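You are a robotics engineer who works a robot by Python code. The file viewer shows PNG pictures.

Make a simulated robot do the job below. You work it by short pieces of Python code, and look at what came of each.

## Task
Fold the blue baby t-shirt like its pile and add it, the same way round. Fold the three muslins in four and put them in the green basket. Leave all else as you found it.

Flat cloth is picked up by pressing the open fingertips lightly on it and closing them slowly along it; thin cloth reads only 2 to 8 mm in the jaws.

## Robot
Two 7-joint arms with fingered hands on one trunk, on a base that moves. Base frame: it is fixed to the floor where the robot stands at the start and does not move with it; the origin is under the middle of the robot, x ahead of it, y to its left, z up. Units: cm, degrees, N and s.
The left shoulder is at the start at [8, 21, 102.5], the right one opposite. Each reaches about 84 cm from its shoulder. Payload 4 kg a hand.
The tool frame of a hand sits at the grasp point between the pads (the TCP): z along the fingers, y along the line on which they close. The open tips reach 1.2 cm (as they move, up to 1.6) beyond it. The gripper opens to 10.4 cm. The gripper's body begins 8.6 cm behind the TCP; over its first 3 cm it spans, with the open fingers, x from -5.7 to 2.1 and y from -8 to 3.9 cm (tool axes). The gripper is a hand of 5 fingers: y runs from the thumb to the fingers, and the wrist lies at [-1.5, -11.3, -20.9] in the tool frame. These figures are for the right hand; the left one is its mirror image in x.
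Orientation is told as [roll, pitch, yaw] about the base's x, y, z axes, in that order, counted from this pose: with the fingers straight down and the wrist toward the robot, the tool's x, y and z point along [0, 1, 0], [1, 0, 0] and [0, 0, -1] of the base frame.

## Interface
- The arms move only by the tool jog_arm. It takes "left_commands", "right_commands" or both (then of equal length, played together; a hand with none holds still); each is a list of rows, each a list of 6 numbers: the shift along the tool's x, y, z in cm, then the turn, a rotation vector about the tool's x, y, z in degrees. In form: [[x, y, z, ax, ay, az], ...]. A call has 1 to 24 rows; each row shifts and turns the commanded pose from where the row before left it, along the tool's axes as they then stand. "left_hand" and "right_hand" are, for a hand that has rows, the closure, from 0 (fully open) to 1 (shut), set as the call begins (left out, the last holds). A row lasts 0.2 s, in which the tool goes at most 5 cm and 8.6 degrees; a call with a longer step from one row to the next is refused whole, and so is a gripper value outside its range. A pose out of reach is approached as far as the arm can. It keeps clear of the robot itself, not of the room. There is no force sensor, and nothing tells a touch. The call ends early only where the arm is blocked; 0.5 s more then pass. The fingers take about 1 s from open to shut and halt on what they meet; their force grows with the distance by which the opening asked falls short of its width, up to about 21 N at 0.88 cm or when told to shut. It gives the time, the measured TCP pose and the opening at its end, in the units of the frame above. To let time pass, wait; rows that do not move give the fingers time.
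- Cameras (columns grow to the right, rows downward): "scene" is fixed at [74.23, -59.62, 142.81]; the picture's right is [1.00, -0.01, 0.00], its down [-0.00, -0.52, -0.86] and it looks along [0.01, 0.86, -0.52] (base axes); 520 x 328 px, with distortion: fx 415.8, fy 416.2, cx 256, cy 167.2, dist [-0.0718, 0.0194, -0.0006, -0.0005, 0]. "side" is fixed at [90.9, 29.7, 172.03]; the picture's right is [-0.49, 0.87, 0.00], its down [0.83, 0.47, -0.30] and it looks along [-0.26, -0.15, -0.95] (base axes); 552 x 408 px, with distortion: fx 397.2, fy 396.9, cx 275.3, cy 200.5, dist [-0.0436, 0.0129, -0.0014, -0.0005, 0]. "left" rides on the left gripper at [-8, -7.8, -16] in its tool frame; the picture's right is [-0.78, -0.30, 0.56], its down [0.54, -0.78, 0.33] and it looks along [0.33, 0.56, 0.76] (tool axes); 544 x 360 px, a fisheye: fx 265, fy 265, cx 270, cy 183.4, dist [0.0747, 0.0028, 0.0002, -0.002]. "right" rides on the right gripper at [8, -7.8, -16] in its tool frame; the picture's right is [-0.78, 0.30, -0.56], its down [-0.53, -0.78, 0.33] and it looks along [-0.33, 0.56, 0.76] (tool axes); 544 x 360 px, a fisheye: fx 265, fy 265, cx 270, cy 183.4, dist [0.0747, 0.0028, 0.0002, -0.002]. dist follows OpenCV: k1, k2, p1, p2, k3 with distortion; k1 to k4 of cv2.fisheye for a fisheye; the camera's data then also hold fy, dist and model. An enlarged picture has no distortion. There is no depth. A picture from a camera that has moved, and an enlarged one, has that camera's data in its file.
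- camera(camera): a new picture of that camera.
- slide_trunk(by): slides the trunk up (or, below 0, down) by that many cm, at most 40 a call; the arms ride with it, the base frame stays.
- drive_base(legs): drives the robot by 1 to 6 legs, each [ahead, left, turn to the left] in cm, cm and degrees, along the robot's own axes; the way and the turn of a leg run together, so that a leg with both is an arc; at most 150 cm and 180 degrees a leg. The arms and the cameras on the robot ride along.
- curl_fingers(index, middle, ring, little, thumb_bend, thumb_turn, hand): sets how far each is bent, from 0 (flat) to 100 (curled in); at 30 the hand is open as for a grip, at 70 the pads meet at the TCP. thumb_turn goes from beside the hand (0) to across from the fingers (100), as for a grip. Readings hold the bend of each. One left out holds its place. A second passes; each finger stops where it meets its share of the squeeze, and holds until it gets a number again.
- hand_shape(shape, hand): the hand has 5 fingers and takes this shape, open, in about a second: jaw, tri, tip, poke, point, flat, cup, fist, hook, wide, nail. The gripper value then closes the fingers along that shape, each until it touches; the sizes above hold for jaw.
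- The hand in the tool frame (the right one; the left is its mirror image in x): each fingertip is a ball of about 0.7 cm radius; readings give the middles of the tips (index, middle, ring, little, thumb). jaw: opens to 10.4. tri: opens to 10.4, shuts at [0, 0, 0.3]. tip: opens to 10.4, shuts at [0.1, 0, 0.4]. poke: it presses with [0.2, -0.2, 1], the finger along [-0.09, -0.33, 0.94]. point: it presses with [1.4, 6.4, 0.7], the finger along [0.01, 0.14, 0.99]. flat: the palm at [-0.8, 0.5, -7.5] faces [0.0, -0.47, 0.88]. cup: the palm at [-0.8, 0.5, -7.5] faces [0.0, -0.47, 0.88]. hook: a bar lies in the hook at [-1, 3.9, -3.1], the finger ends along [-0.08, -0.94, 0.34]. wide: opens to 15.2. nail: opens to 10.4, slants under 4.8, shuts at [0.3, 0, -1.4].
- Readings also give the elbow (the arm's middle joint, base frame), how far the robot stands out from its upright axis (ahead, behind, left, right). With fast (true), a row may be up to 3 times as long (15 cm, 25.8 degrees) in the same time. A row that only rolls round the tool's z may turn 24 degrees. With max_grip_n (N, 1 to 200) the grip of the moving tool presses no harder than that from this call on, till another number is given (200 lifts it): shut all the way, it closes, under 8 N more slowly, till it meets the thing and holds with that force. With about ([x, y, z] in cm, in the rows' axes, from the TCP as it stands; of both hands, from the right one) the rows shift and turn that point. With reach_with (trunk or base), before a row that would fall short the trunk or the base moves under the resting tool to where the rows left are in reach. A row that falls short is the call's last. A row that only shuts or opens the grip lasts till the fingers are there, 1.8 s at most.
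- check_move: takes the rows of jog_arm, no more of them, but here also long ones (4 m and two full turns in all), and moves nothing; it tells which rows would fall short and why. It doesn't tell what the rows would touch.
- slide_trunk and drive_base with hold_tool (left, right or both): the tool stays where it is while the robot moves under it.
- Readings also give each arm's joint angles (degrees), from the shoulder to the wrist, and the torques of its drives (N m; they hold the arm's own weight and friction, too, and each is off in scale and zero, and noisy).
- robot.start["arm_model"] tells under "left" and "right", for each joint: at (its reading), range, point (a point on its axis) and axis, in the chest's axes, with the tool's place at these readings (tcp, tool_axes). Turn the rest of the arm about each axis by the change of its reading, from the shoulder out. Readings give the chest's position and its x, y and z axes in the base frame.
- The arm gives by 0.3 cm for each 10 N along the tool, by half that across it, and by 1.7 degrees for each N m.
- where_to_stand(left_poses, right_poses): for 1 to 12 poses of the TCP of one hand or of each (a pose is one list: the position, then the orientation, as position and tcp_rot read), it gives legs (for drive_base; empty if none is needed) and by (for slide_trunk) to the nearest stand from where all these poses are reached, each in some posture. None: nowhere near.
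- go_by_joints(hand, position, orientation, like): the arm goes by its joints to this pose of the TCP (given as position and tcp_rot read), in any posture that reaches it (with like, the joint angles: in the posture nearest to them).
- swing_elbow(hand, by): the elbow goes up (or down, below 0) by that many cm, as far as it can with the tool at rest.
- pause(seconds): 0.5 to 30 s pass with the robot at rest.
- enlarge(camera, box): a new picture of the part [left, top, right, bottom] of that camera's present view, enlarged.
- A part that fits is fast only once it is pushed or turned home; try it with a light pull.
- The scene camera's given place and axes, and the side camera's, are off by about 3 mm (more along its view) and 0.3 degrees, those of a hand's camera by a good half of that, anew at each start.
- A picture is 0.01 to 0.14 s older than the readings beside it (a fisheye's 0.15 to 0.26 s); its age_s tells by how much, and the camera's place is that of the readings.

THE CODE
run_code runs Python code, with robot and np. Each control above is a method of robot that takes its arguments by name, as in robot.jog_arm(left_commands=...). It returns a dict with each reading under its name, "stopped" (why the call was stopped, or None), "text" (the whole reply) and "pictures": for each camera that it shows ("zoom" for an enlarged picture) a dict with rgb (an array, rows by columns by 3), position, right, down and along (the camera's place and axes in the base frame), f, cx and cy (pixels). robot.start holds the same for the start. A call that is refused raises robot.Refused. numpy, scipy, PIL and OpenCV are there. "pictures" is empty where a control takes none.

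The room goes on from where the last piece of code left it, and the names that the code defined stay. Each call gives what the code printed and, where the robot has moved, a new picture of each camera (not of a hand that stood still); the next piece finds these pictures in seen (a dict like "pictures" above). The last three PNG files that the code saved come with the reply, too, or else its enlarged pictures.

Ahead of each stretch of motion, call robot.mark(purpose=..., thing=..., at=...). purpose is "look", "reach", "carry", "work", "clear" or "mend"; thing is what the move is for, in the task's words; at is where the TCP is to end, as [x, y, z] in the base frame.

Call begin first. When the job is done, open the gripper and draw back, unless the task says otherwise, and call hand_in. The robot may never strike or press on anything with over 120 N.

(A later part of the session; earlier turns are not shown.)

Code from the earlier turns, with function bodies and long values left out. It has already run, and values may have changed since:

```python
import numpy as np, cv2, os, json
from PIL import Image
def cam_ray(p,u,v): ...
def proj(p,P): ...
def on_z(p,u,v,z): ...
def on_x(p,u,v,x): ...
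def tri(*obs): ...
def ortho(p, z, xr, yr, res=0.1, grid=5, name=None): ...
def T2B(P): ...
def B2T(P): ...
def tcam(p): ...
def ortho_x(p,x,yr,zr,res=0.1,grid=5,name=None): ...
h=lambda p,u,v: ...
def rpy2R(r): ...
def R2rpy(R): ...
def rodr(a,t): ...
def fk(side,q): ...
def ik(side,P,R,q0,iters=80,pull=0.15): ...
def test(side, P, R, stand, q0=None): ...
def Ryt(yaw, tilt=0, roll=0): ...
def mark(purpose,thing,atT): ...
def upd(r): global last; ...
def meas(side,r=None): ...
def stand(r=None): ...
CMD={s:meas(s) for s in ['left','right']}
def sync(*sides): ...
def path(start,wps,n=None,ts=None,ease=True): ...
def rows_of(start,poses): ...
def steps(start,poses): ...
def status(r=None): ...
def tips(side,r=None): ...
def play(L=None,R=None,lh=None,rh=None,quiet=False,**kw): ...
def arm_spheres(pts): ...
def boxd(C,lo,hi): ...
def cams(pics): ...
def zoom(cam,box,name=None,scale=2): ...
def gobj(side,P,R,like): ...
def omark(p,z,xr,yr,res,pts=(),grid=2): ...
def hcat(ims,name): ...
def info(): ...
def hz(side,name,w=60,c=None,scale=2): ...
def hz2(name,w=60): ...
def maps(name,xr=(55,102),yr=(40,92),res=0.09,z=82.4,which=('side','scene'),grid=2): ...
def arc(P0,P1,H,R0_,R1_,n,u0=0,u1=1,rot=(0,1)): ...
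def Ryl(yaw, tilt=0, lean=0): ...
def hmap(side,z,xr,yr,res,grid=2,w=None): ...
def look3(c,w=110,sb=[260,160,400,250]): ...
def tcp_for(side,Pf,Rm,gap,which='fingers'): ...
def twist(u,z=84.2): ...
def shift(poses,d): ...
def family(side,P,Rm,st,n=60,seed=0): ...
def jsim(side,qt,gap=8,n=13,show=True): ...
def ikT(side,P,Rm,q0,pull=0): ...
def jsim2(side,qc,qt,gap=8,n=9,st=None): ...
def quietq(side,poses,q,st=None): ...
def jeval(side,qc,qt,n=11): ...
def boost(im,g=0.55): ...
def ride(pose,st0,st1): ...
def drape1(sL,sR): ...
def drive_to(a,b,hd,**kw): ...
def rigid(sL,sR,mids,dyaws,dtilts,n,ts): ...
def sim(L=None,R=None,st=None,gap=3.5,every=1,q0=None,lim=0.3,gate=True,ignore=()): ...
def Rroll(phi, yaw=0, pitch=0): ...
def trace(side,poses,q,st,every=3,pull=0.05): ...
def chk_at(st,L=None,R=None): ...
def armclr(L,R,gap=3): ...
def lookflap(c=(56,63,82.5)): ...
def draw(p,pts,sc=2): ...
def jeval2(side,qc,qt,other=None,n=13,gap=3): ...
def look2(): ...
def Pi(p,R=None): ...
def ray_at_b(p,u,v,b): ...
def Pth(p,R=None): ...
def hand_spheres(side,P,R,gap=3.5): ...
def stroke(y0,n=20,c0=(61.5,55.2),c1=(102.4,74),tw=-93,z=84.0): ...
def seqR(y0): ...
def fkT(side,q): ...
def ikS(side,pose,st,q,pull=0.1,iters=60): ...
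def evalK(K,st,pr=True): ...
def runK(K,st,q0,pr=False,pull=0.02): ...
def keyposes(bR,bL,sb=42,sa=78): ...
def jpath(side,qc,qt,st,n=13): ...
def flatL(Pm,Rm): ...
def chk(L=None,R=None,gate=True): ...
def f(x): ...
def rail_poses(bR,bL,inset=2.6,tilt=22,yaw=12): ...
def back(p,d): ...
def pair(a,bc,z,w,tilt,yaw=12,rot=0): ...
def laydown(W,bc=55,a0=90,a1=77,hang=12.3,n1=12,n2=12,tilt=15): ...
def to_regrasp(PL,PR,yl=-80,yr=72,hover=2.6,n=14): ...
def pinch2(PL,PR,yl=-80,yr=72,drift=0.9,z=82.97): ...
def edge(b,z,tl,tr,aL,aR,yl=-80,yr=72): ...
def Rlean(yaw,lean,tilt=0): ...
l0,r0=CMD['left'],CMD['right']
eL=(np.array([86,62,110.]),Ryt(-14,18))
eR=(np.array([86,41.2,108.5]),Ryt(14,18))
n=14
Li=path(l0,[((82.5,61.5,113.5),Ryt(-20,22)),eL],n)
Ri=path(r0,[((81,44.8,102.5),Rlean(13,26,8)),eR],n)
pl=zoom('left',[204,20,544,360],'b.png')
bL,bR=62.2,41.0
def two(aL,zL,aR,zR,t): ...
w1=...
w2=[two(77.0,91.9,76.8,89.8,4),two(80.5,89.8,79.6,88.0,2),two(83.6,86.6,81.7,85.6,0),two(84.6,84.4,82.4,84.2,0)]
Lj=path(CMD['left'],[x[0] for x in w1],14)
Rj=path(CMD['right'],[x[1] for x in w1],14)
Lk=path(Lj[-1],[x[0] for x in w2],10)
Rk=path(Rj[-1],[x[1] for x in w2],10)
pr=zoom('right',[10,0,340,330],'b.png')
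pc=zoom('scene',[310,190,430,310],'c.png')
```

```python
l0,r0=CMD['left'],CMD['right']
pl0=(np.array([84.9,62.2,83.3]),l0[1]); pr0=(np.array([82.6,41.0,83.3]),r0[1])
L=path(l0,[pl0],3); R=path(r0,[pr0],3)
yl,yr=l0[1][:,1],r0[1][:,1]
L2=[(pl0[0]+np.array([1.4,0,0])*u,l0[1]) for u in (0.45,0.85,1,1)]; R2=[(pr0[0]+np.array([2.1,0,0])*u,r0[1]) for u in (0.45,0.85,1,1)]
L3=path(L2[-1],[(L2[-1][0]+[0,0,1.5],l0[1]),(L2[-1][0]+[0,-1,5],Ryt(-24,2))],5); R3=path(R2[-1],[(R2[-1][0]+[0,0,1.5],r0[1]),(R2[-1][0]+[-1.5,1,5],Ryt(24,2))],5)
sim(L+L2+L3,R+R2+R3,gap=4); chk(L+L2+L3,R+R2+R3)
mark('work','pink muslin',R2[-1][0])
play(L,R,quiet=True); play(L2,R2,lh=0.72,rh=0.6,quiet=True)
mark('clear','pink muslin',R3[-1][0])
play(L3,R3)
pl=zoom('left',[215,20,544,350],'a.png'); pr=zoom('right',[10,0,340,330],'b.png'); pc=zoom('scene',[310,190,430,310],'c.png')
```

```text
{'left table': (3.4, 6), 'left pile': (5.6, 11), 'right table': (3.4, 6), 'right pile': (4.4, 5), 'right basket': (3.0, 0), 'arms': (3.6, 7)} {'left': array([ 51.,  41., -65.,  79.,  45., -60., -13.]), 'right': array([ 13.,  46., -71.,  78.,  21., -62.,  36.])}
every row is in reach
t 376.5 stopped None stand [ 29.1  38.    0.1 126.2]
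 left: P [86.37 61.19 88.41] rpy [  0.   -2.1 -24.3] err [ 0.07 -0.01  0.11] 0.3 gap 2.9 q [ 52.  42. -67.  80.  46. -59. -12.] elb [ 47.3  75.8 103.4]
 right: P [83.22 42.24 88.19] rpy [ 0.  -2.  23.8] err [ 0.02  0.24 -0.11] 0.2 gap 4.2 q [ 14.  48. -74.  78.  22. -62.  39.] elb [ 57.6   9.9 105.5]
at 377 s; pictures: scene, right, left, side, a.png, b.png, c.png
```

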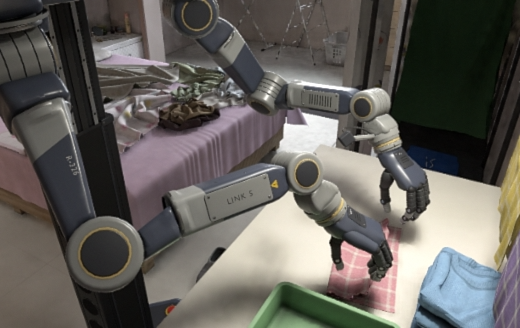

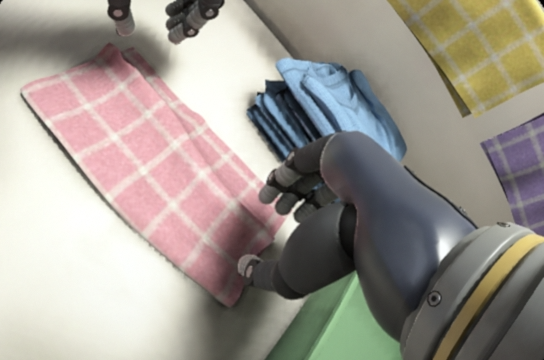

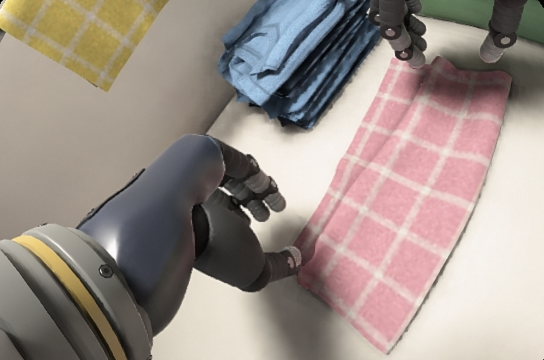

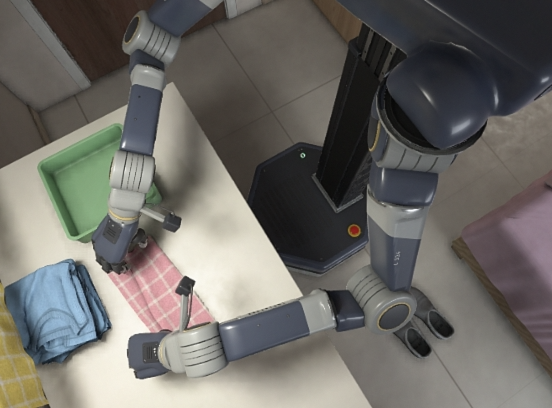

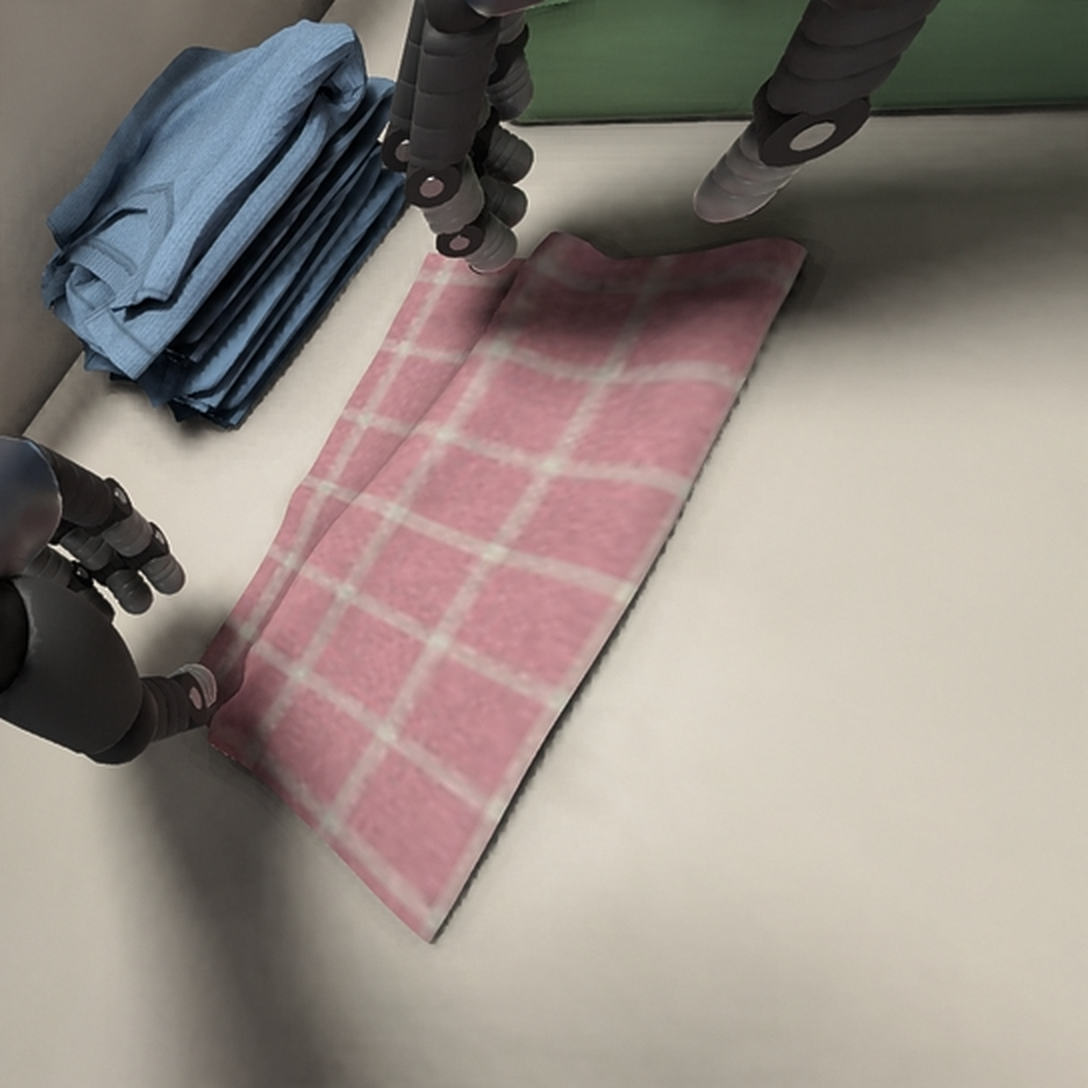

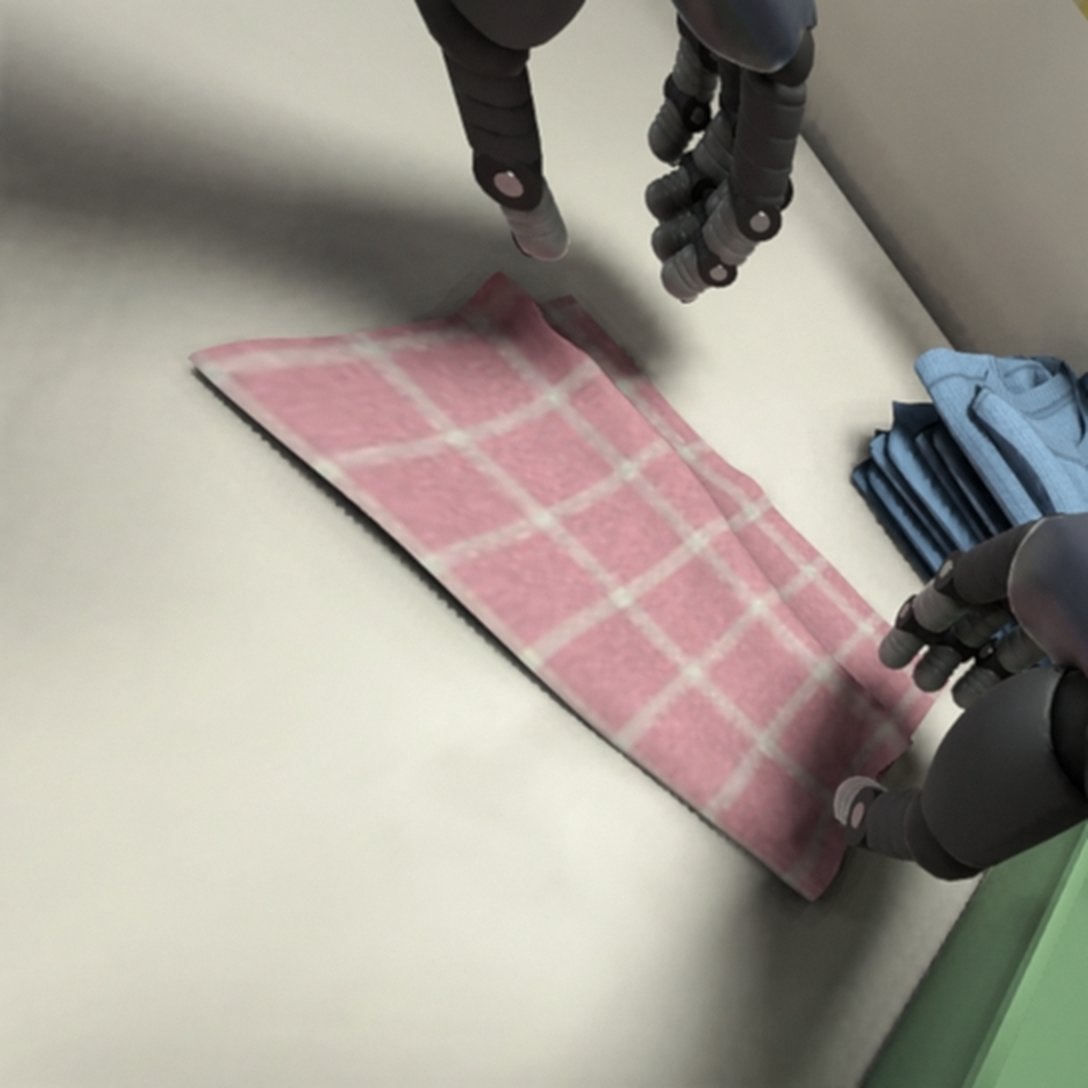

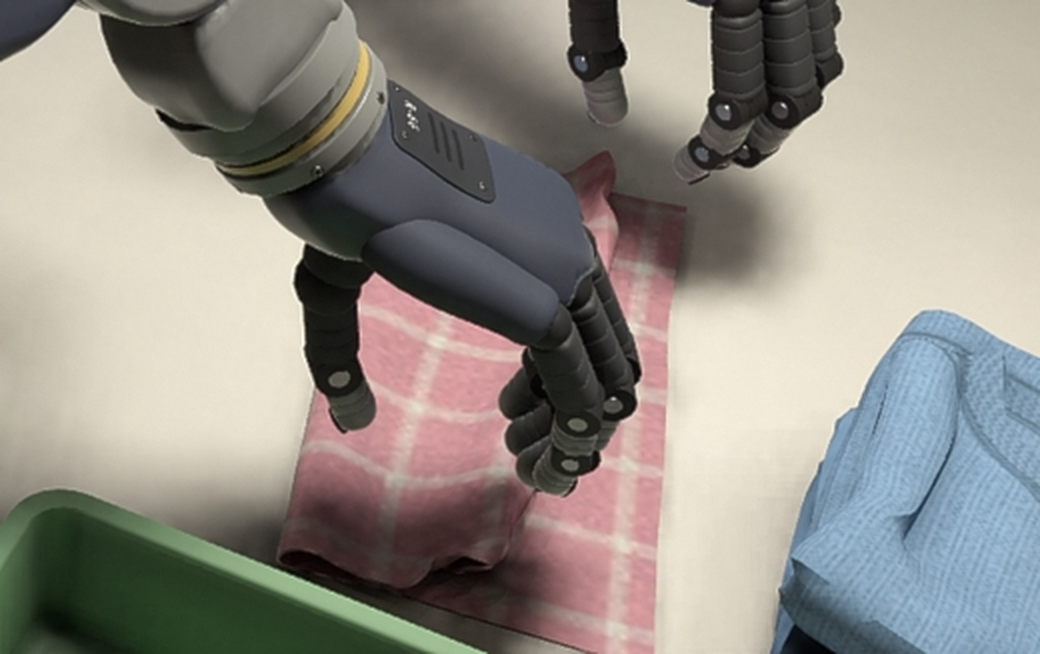

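```python
ps=zoom('side',[80,220,240,370])
im=np.hstack([ortho(pl,82.6,(72,94),(35,68),0.04,2),ortho(pr,82.6,(72,94),(35,68),0.04,2)])
Image.fromarray(np.vstack([im[:,:825],im[:,825:]])).save('a.png')
zoom('scene',[335,265,385,305],'b.png'); zoom('right',[85,25,165,105],'c.png')
```

```text
at 377 s; pictures: a.png, b.png, c.png
```

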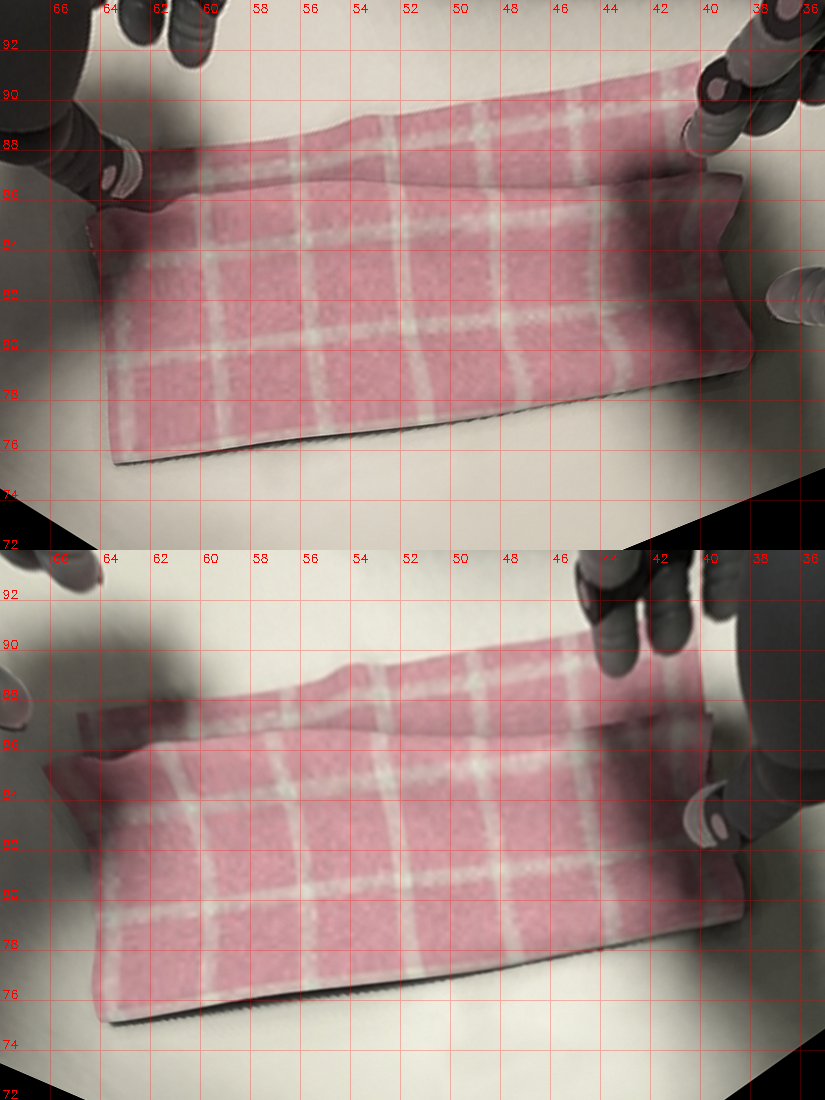

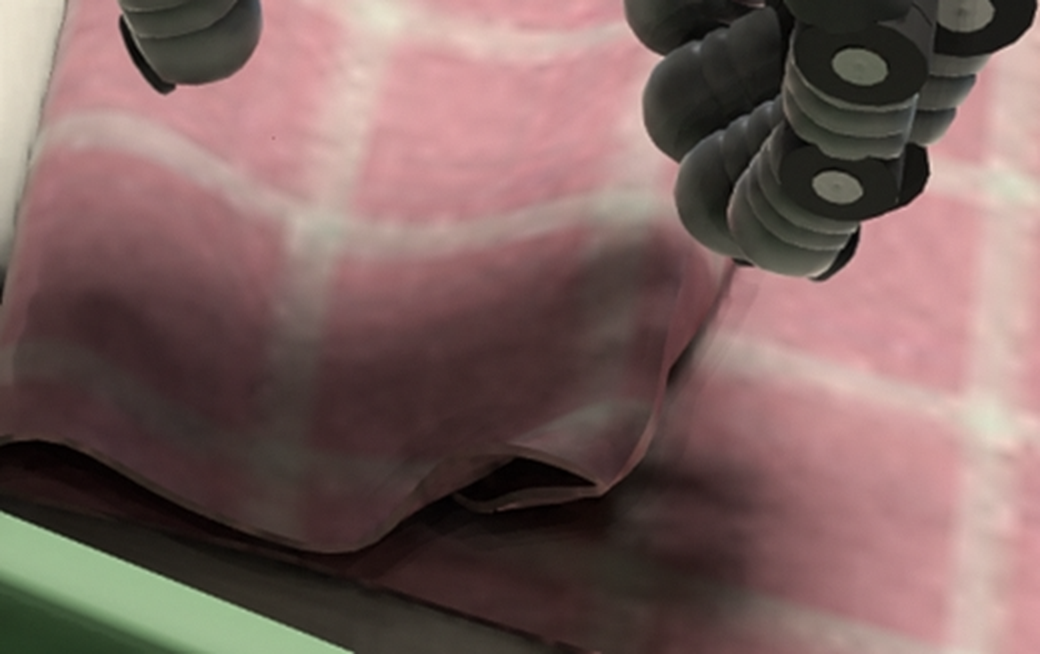

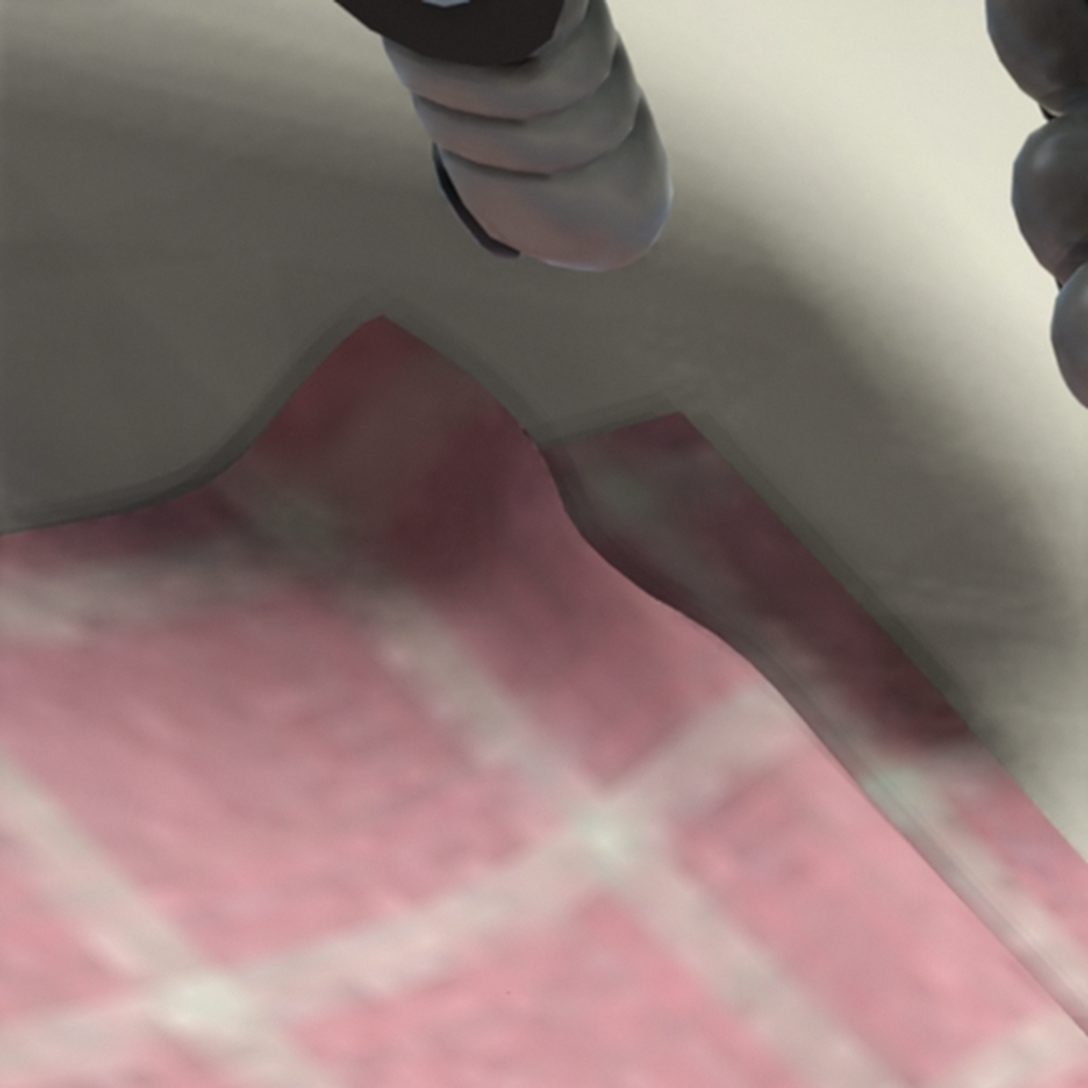

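```python
nrm=np.array([np.cos(np.radians(8.4)),np.sin(np.radians(8.4)),0])
FLp=np.array([75.6,61.0,82.97]); FRp=np.array([78.7,41.0,82.97])
gL=(FLp+0.75*nrm,Ryt(-7,0)); gR=(FRp+0.75*nrm,Ryt(23,0))
L=path(CMD['left'],[(gL[0]+[0.6,0,4.0],Ryt(-9,1)),(gL[0]+[0,0,1.5],gL[1]),gL],10); R=path(CMD['right'],[(gR[0]+[0.2,0,4.0],Ryt(23,1)),(gR[0]+[0,0,1.5],gR[1]),gR],10)
L2=[(gL[0]+0.9*nrm*u,gL[1]) for u in (0.2,0.55,0.85,1,1)]; R2=[(gR[0]+0.9*nrm*u,gR[1]) for u in (0.2,0.55,0.85,1,1)]
sim(L+L2,R+R2,gap=2); chk(L+L2,R+R2)
mark('mend','pink muslin',R2[-1][0])
play(L,R,lh=0.81,rh=0.81); info()
pl=hz('left','a.png',60); pr=hz('right','b.png',60)
```

```text
{'left table': (3.1, 14), 'left pile': (7.1, 0), 'right table': (3.1, 14), 'right pile': (6.8, 0), 'right basket': (3.4, 9), 'arms': (2.8, 8)} {'left': array([ 63.,   9., -59.,  96.,  15., -64., -11.]), 'right': array([ 15.,  38., -74.,  77.,  15., -59.,  38.])}
every row is in reach
t 379.1 stopped None stand [ 28.9  37.9   0.1 126.1]
 left: P [76.39 61.07 83.27] rpy [-0.2 -0.5 -6.8] err [ 0.04 -0.04  0.3 ] 0.6 gap 1.91 q [ 81.  16. -84.  98.  17. -62.  -2.] elb [36.  66.8 97. ]
 right: P [79.7  41.18 83.15] rpy [ 0.1 -0.7 23.1] err [0.26 0.07 0.18] 0.7 gap 1.9 q [ 18.  40. -79.  80.  16. -59.  41.] elb [ 54.5   9.2 102.9]
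left tips [[77.96 60.28 82.87] [78.17 61.97 82.97] [78.38 63.67 83.22] [74.58 61.28 82.98]] bend [63.0, 63.0, 63.0, 62.0, 63.0, 100.0] tq [0.68, 3.6, 2.13, 3.82, -0.32, 0.45, -0.01]
right tips [[80.95 42.45 82.78] [81.55 40.85 82.9 ] [82.38 39.22 83.02] [78.1  40.46 82.79]] bend [63.0, 63.0, 62.0, 62.0, 63.0, 100.0] tq [-0.66, 6.23, 1.26, 1.33, -0.03, -0.57, -0.04]
at 379 s; pictures: scene, right, left, side, a.png, b.png
```

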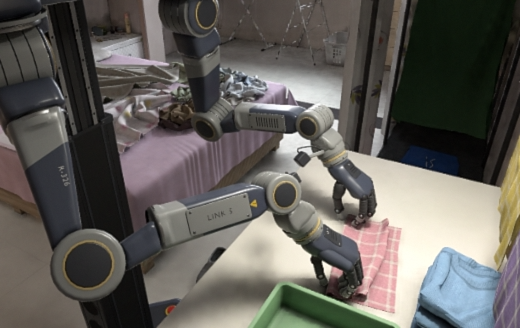

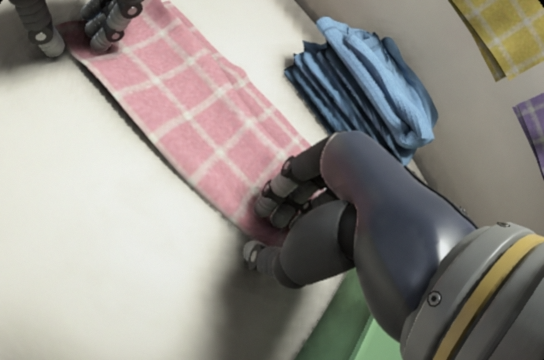

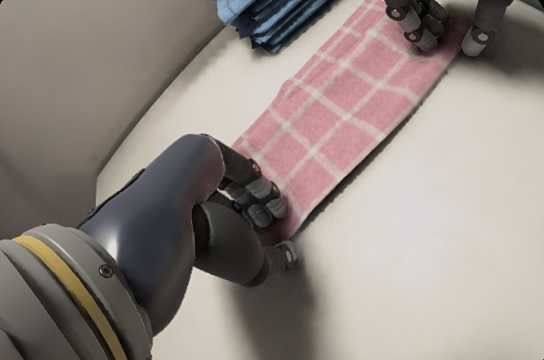

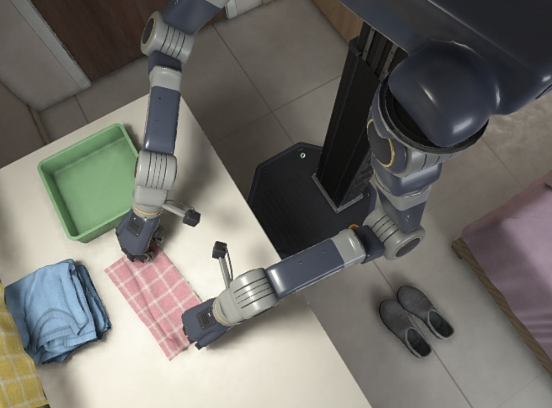

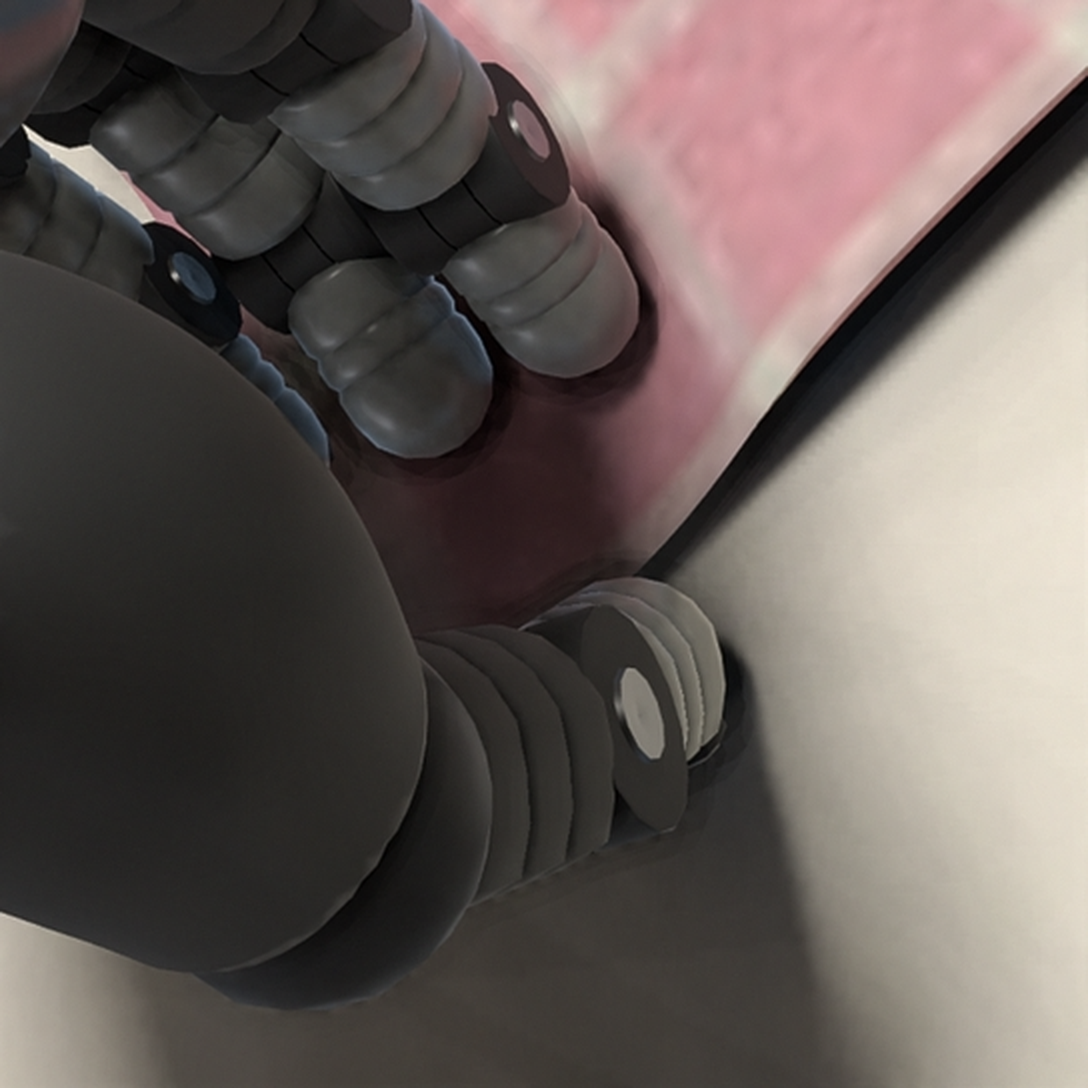

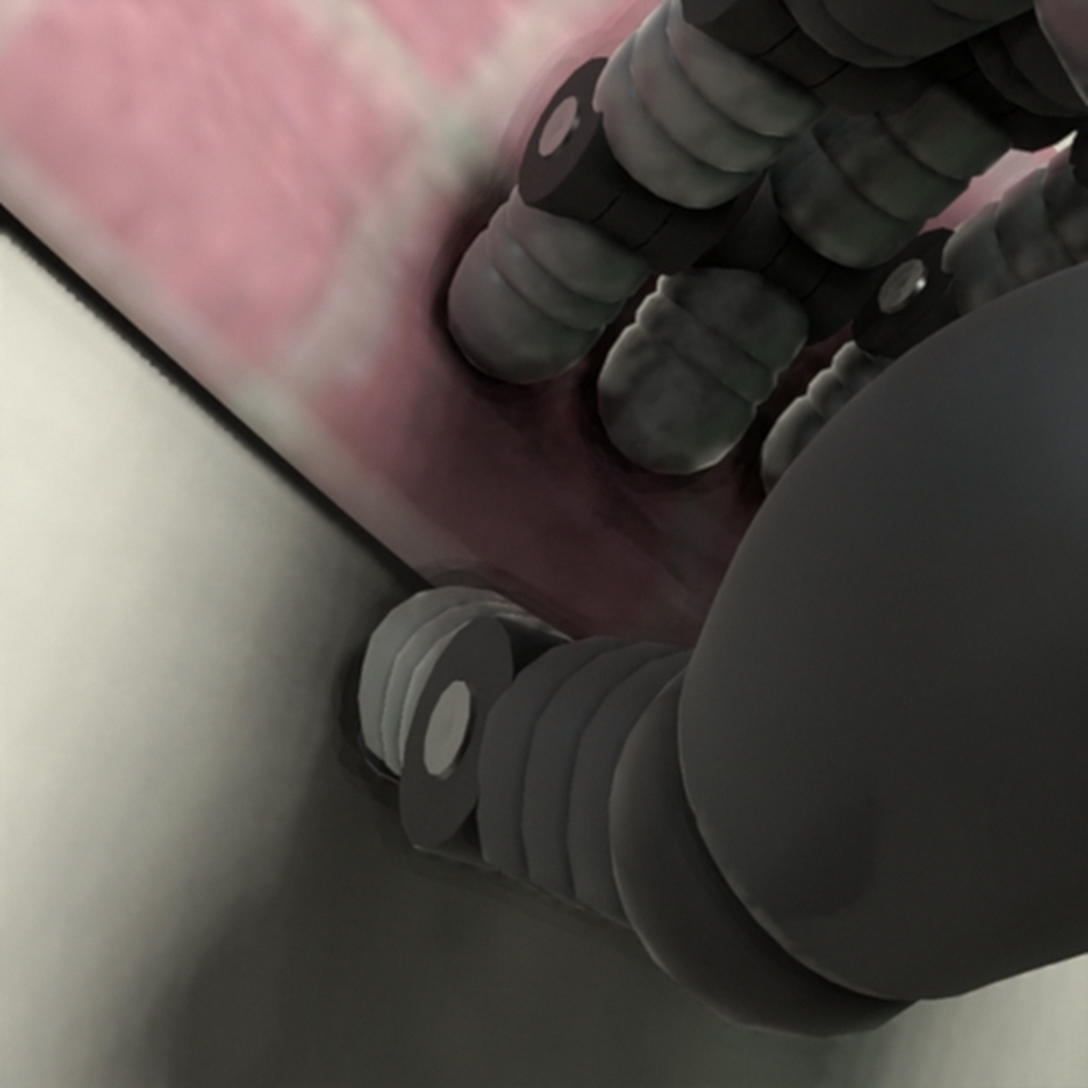

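```python
mark('mend','pink muslin',R2[-1][0])
play(L2,R2,lh=1.0,rh=1.0,max_grip_n=7,quiet=True); info()
l0,r0=CMD['left'],CMD['right']
L=path(l0,[(l0[0]+[0.8,0,4],Ryt(-8,3))],4); R=path(r0,[(r0[0]+[0.6,0,4],Ryt(22,3))],4)
play(L,R,lh=1.0,rh=1.0,max_grip_n=14)
pl=zoom('left',[215,0,544,330],'a.png'); pr=zoom('right',[0,0,330,330],'b.png'); pc=zoom('scene',[310,190,430,310],'c.png')
```

```text
left tips [[77.41 60.49 82.81] [77.53 62.17 82.83] [77.53 63.92 83.19] [76.68 61.31 82.81]] bend [70.0, 71.0, 72.0, 72.0, 70.0, 100.0] tq [1.47, 4.11, 2.5, 4.21, -0.45, 0.7, -0.08]
right tips [[80.68 42.21 82.86] [81.29 40.72 82.92] [81.66 38.96 83.2 ] [79.57 41.2  82.84]] bend [69.0, 71.0, 72.0, 72.0, 70.0, 100.0] tq [0.06, 6.25, 1.33, 1.07, -0.34, -0.65, -0.13]
t 382.1 stopped None stand [ 29.   37.9   0.1 126. ]
 left: P [77.93 61.35 87.15] rpy [-0.1 -3.1 -7.6] err [-0.1   0.11  0.18] 0.4 gap 0.0 q [ 74.  21. -78. 102.  20. -65.   1.] elb [37.8 69.1 97.9]
 right: P [81.06 41.3  86.77] rpy [-0.  -3.  21.8] err [ 0.13  0.06 -0.2 ] 0.2 gap 0.01 q [ 17.  42. -76.  83.  15. -62.  42.] elb [ 55.1   9.  103.9]
at 383 s; pictures: scene, right, left, side, a.png, b.png, c.png
```

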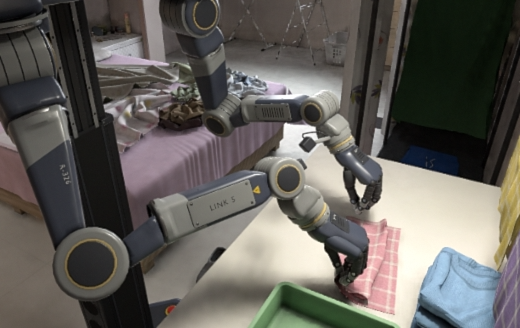

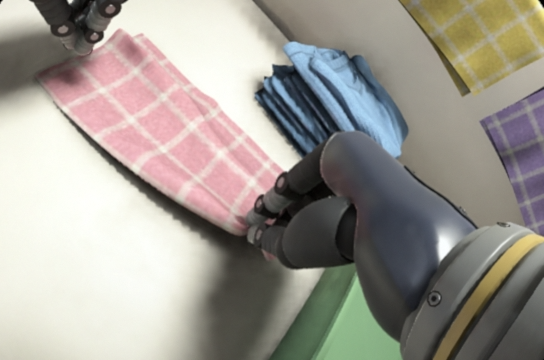

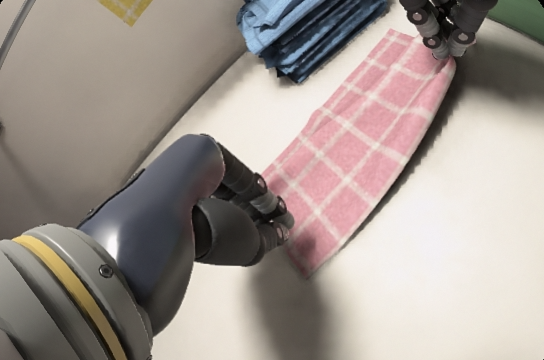

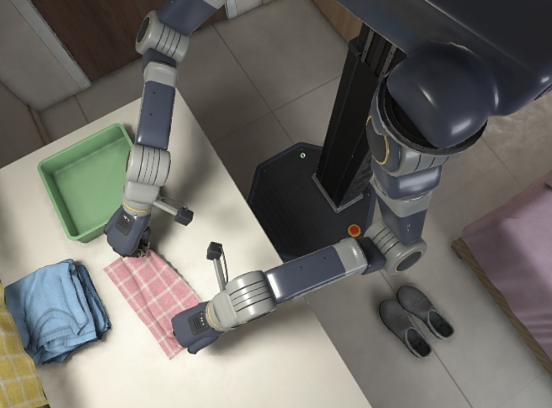

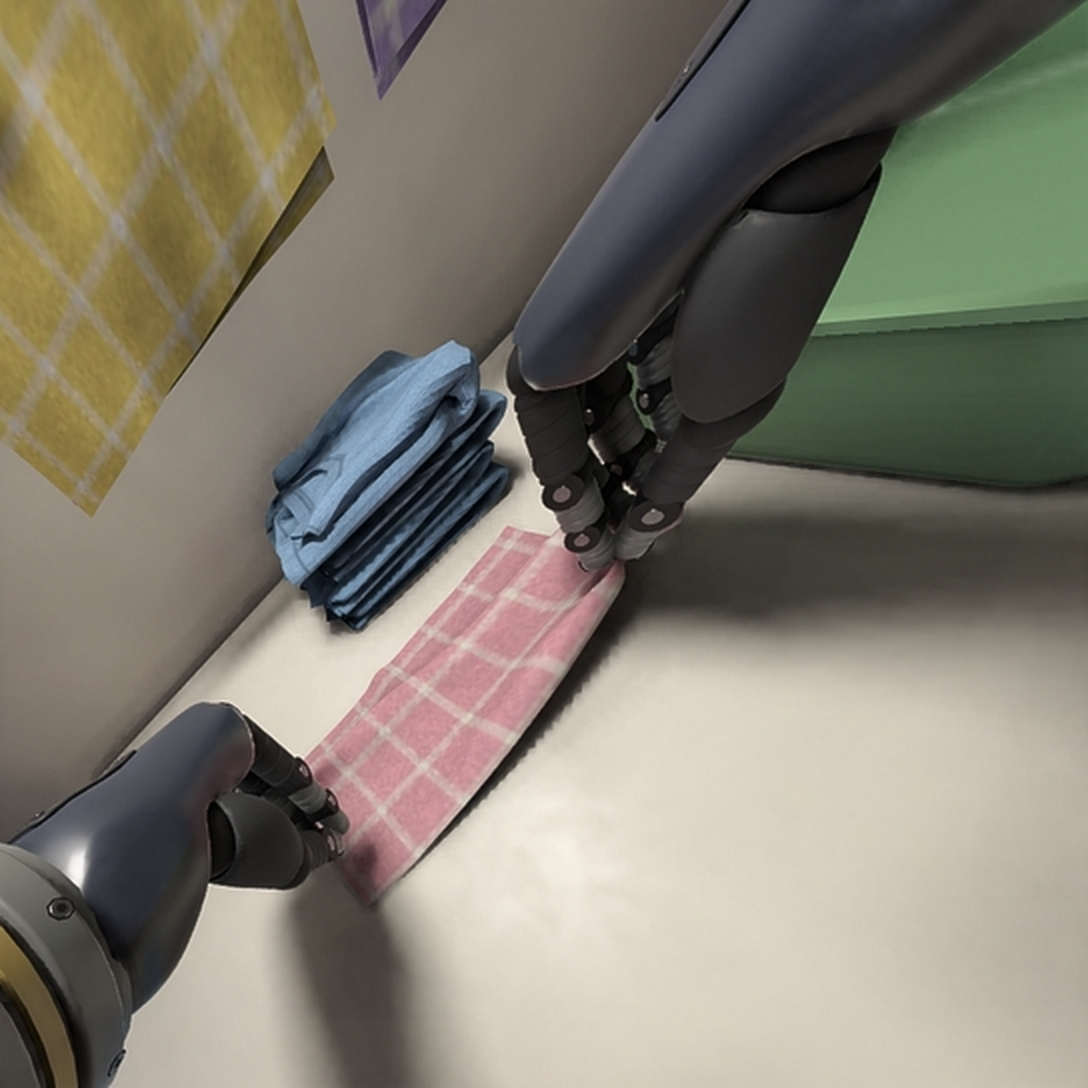

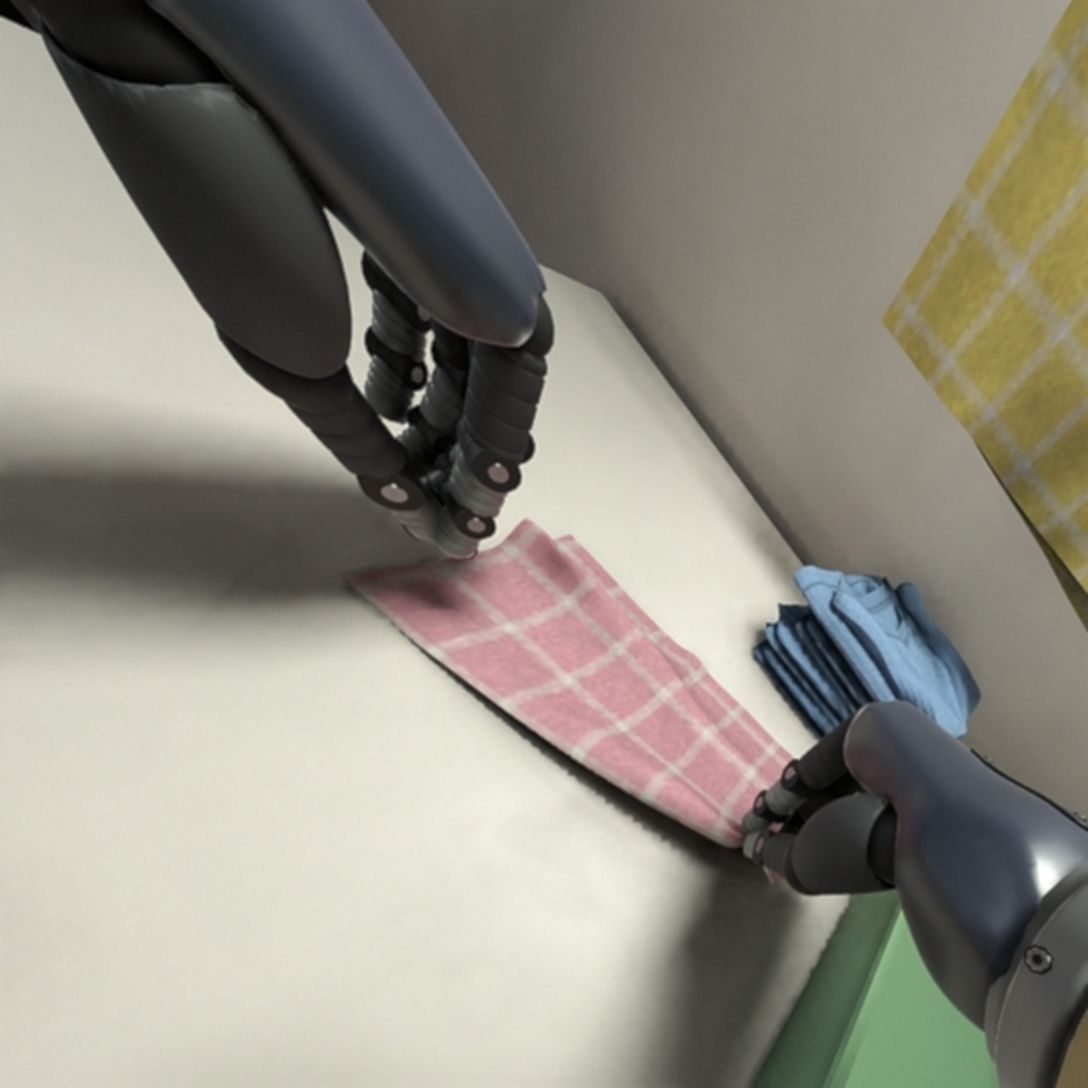

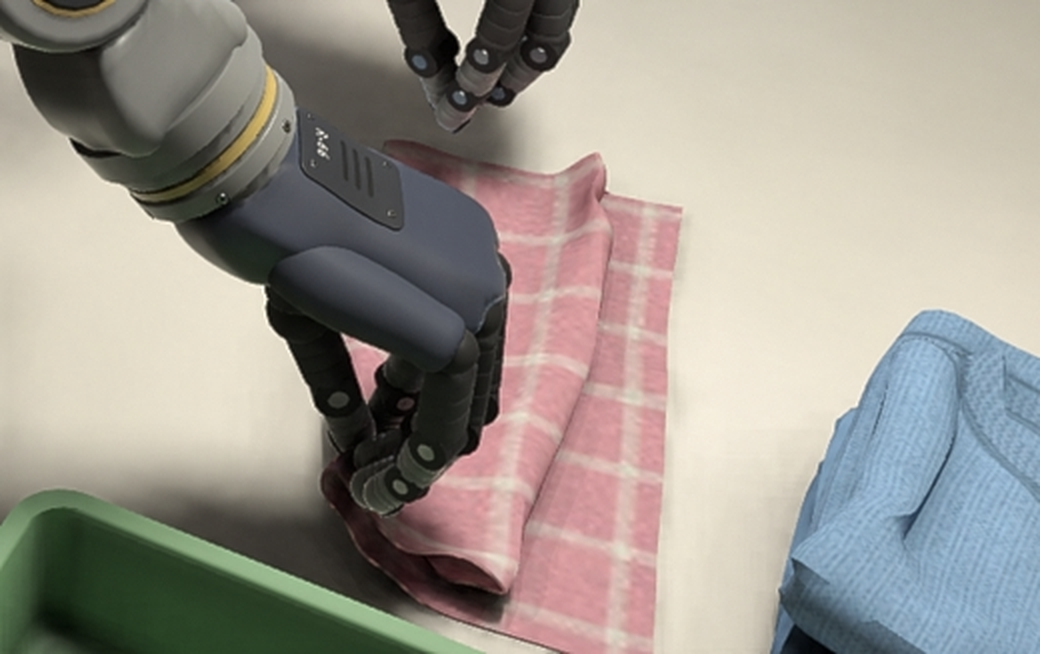

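```python
for uv in [(372,905),(415,862),(470,803)]: print(on_z(*h(pl,*uv),82.65).round(2))
for uv in [(345,578),(400,625),(445,668)]: print(on_z(*h(pr,*uv),82.65).round(2))
print(tri(h(pl,372,905),h(pr,345,578)))
```

```text
[75.4 62.3 82.7]
[76.  58.8 82.7]
[76.9 54.4 82.7]
[75.2 63.1 82.7]
[75.7 60.4 82.7]
[75.9 57.8 82.7]
(array([74.8, 61.7, 84.2]), [0.01, 0.01])
at 383 s; pictures: none, as the robot has not moved
```

```python
import inspect
status()
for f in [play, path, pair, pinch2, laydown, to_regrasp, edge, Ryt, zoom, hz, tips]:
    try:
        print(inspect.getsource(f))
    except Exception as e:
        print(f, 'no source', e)
p1=zoom('side',[60,230,260,400],'a1')
p2=zoom('scene',[310,190,430,310],'a2')
p3=zoom('left',[215,20,544,350],'a3')
```

```text
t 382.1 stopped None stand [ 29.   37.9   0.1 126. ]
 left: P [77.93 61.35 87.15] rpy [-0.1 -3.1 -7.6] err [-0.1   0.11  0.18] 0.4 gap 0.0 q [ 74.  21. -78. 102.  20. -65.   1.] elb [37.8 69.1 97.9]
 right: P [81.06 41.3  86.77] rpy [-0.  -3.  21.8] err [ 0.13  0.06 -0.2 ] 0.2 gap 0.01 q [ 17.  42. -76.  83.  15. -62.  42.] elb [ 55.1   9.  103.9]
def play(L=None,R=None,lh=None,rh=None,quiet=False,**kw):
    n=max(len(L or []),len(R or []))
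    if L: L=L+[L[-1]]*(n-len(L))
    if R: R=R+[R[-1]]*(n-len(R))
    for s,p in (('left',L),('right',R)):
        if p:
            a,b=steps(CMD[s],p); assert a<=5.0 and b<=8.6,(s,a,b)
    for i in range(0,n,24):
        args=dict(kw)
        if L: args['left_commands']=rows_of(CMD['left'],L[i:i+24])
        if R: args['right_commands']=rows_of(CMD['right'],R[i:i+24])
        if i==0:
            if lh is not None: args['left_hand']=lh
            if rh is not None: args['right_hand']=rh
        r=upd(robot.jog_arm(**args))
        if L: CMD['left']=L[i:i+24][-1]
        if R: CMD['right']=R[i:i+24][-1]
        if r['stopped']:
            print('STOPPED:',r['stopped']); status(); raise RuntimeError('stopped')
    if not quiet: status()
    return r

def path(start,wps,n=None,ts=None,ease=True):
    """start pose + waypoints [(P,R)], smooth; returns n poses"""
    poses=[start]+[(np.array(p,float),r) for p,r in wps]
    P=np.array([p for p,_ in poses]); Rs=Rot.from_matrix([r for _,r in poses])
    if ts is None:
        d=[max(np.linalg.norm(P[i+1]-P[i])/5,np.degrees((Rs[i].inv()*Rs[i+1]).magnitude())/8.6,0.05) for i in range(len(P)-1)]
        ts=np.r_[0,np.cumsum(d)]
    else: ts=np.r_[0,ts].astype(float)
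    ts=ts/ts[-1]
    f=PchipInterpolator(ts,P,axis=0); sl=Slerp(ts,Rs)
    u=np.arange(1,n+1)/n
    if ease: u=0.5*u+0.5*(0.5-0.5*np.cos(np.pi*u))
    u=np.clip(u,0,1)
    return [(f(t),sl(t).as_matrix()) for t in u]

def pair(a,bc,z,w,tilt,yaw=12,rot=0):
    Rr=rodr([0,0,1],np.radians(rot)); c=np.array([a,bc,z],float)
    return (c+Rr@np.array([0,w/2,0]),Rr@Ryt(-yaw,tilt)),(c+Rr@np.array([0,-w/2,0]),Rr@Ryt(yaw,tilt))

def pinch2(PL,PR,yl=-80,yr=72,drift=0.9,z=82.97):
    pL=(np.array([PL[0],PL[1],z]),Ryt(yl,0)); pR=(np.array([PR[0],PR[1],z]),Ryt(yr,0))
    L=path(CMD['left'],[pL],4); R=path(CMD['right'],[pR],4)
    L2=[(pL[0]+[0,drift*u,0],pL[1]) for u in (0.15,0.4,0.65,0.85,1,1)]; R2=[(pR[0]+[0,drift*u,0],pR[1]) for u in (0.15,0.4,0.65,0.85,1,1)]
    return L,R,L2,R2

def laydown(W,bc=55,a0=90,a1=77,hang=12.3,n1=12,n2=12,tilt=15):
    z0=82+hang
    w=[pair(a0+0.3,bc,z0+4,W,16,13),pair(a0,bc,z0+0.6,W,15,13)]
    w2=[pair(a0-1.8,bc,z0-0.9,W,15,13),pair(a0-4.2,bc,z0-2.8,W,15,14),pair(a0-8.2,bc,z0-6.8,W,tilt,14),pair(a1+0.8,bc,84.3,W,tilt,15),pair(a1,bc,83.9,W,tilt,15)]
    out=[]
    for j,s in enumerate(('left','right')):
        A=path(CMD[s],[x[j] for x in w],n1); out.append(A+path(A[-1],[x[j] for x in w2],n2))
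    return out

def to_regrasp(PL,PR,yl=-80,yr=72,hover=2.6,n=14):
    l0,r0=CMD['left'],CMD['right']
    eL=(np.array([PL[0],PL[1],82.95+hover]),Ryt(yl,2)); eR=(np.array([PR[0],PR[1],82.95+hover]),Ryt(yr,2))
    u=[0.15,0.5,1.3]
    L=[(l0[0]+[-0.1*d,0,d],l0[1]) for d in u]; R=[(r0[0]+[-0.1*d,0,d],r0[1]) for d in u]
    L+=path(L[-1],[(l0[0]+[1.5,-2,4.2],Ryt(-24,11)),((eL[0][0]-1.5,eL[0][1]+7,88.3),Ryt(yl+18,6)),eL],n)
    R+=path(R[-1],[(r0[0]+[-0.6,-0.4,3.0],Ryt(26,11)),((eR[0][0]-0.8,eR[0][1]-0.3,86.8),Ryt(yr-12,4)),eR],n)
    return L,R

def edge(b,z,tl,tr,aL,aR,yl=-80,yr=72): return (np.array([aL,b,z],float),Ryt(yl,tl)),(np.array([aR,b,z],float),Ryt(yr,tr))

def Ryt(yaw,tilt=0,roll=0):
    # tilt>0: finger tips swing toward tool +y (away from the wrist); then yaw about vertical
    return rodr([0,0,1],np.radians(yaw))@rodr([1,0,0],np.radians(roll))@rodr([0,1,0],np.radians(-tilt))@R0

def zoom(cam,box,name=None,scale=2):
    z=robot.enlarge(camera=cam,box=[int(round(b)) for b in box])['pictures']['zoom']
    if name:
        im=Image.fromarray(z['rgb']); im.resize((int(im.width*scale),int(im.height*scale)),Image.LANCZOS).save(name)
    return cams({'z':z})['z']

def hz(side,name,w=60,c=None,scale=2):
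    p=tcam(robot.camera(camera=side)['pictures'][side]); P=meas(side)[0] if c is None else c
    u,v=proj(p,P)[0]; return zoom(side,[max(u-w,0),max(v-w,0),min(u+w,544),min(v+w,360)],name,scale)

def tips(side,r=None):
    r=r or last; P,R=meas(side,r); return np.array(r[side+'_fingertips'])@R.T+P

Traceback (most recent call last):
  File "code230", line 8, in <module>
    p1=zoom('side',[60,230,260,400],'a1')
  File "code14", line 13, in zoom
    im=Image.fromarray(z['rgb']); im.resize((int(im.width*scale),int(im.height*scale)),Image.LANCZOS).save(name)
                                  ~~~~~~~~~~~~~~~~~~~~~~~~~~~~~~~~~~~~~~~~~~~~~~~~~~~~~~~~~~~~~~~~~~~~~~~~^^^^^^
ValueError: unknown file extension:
at 385 s; pictures: 883_zoom.png
```

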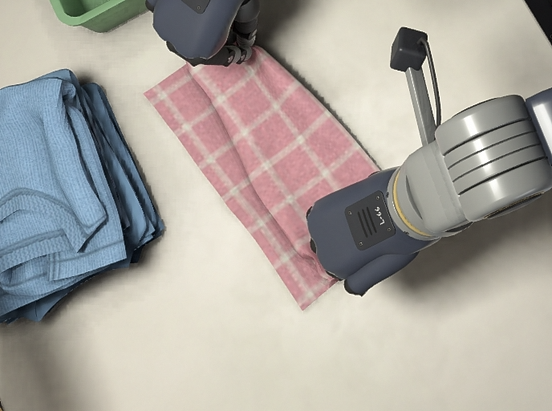

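```python
p1=zoom('side',[60,230,260,400],'a1.png')
p2=zoom('scene',[310,190,430,310],'a2.png')
p3=zoom('left',[215,20,544,350],'a3.png')
print(tips('left')); print(tips('right'))
```

```text
[[78.2 60.7 86.6]
 [78.3 62.4 86.8]
 [78.7 64.1 87.1]
 [79.1 65.5 88.4]
 [77.8 61.5 87. ]]
[[81.2 42.2 86.3]
 [81.7 40.3 86.5]
 [82.2 38.7 86.7]
 [82.8 37.3 88.1]
 [80.5 41.2 86.4]]
at 388 s; pictures: a1.png, a2.png, a3.png
```

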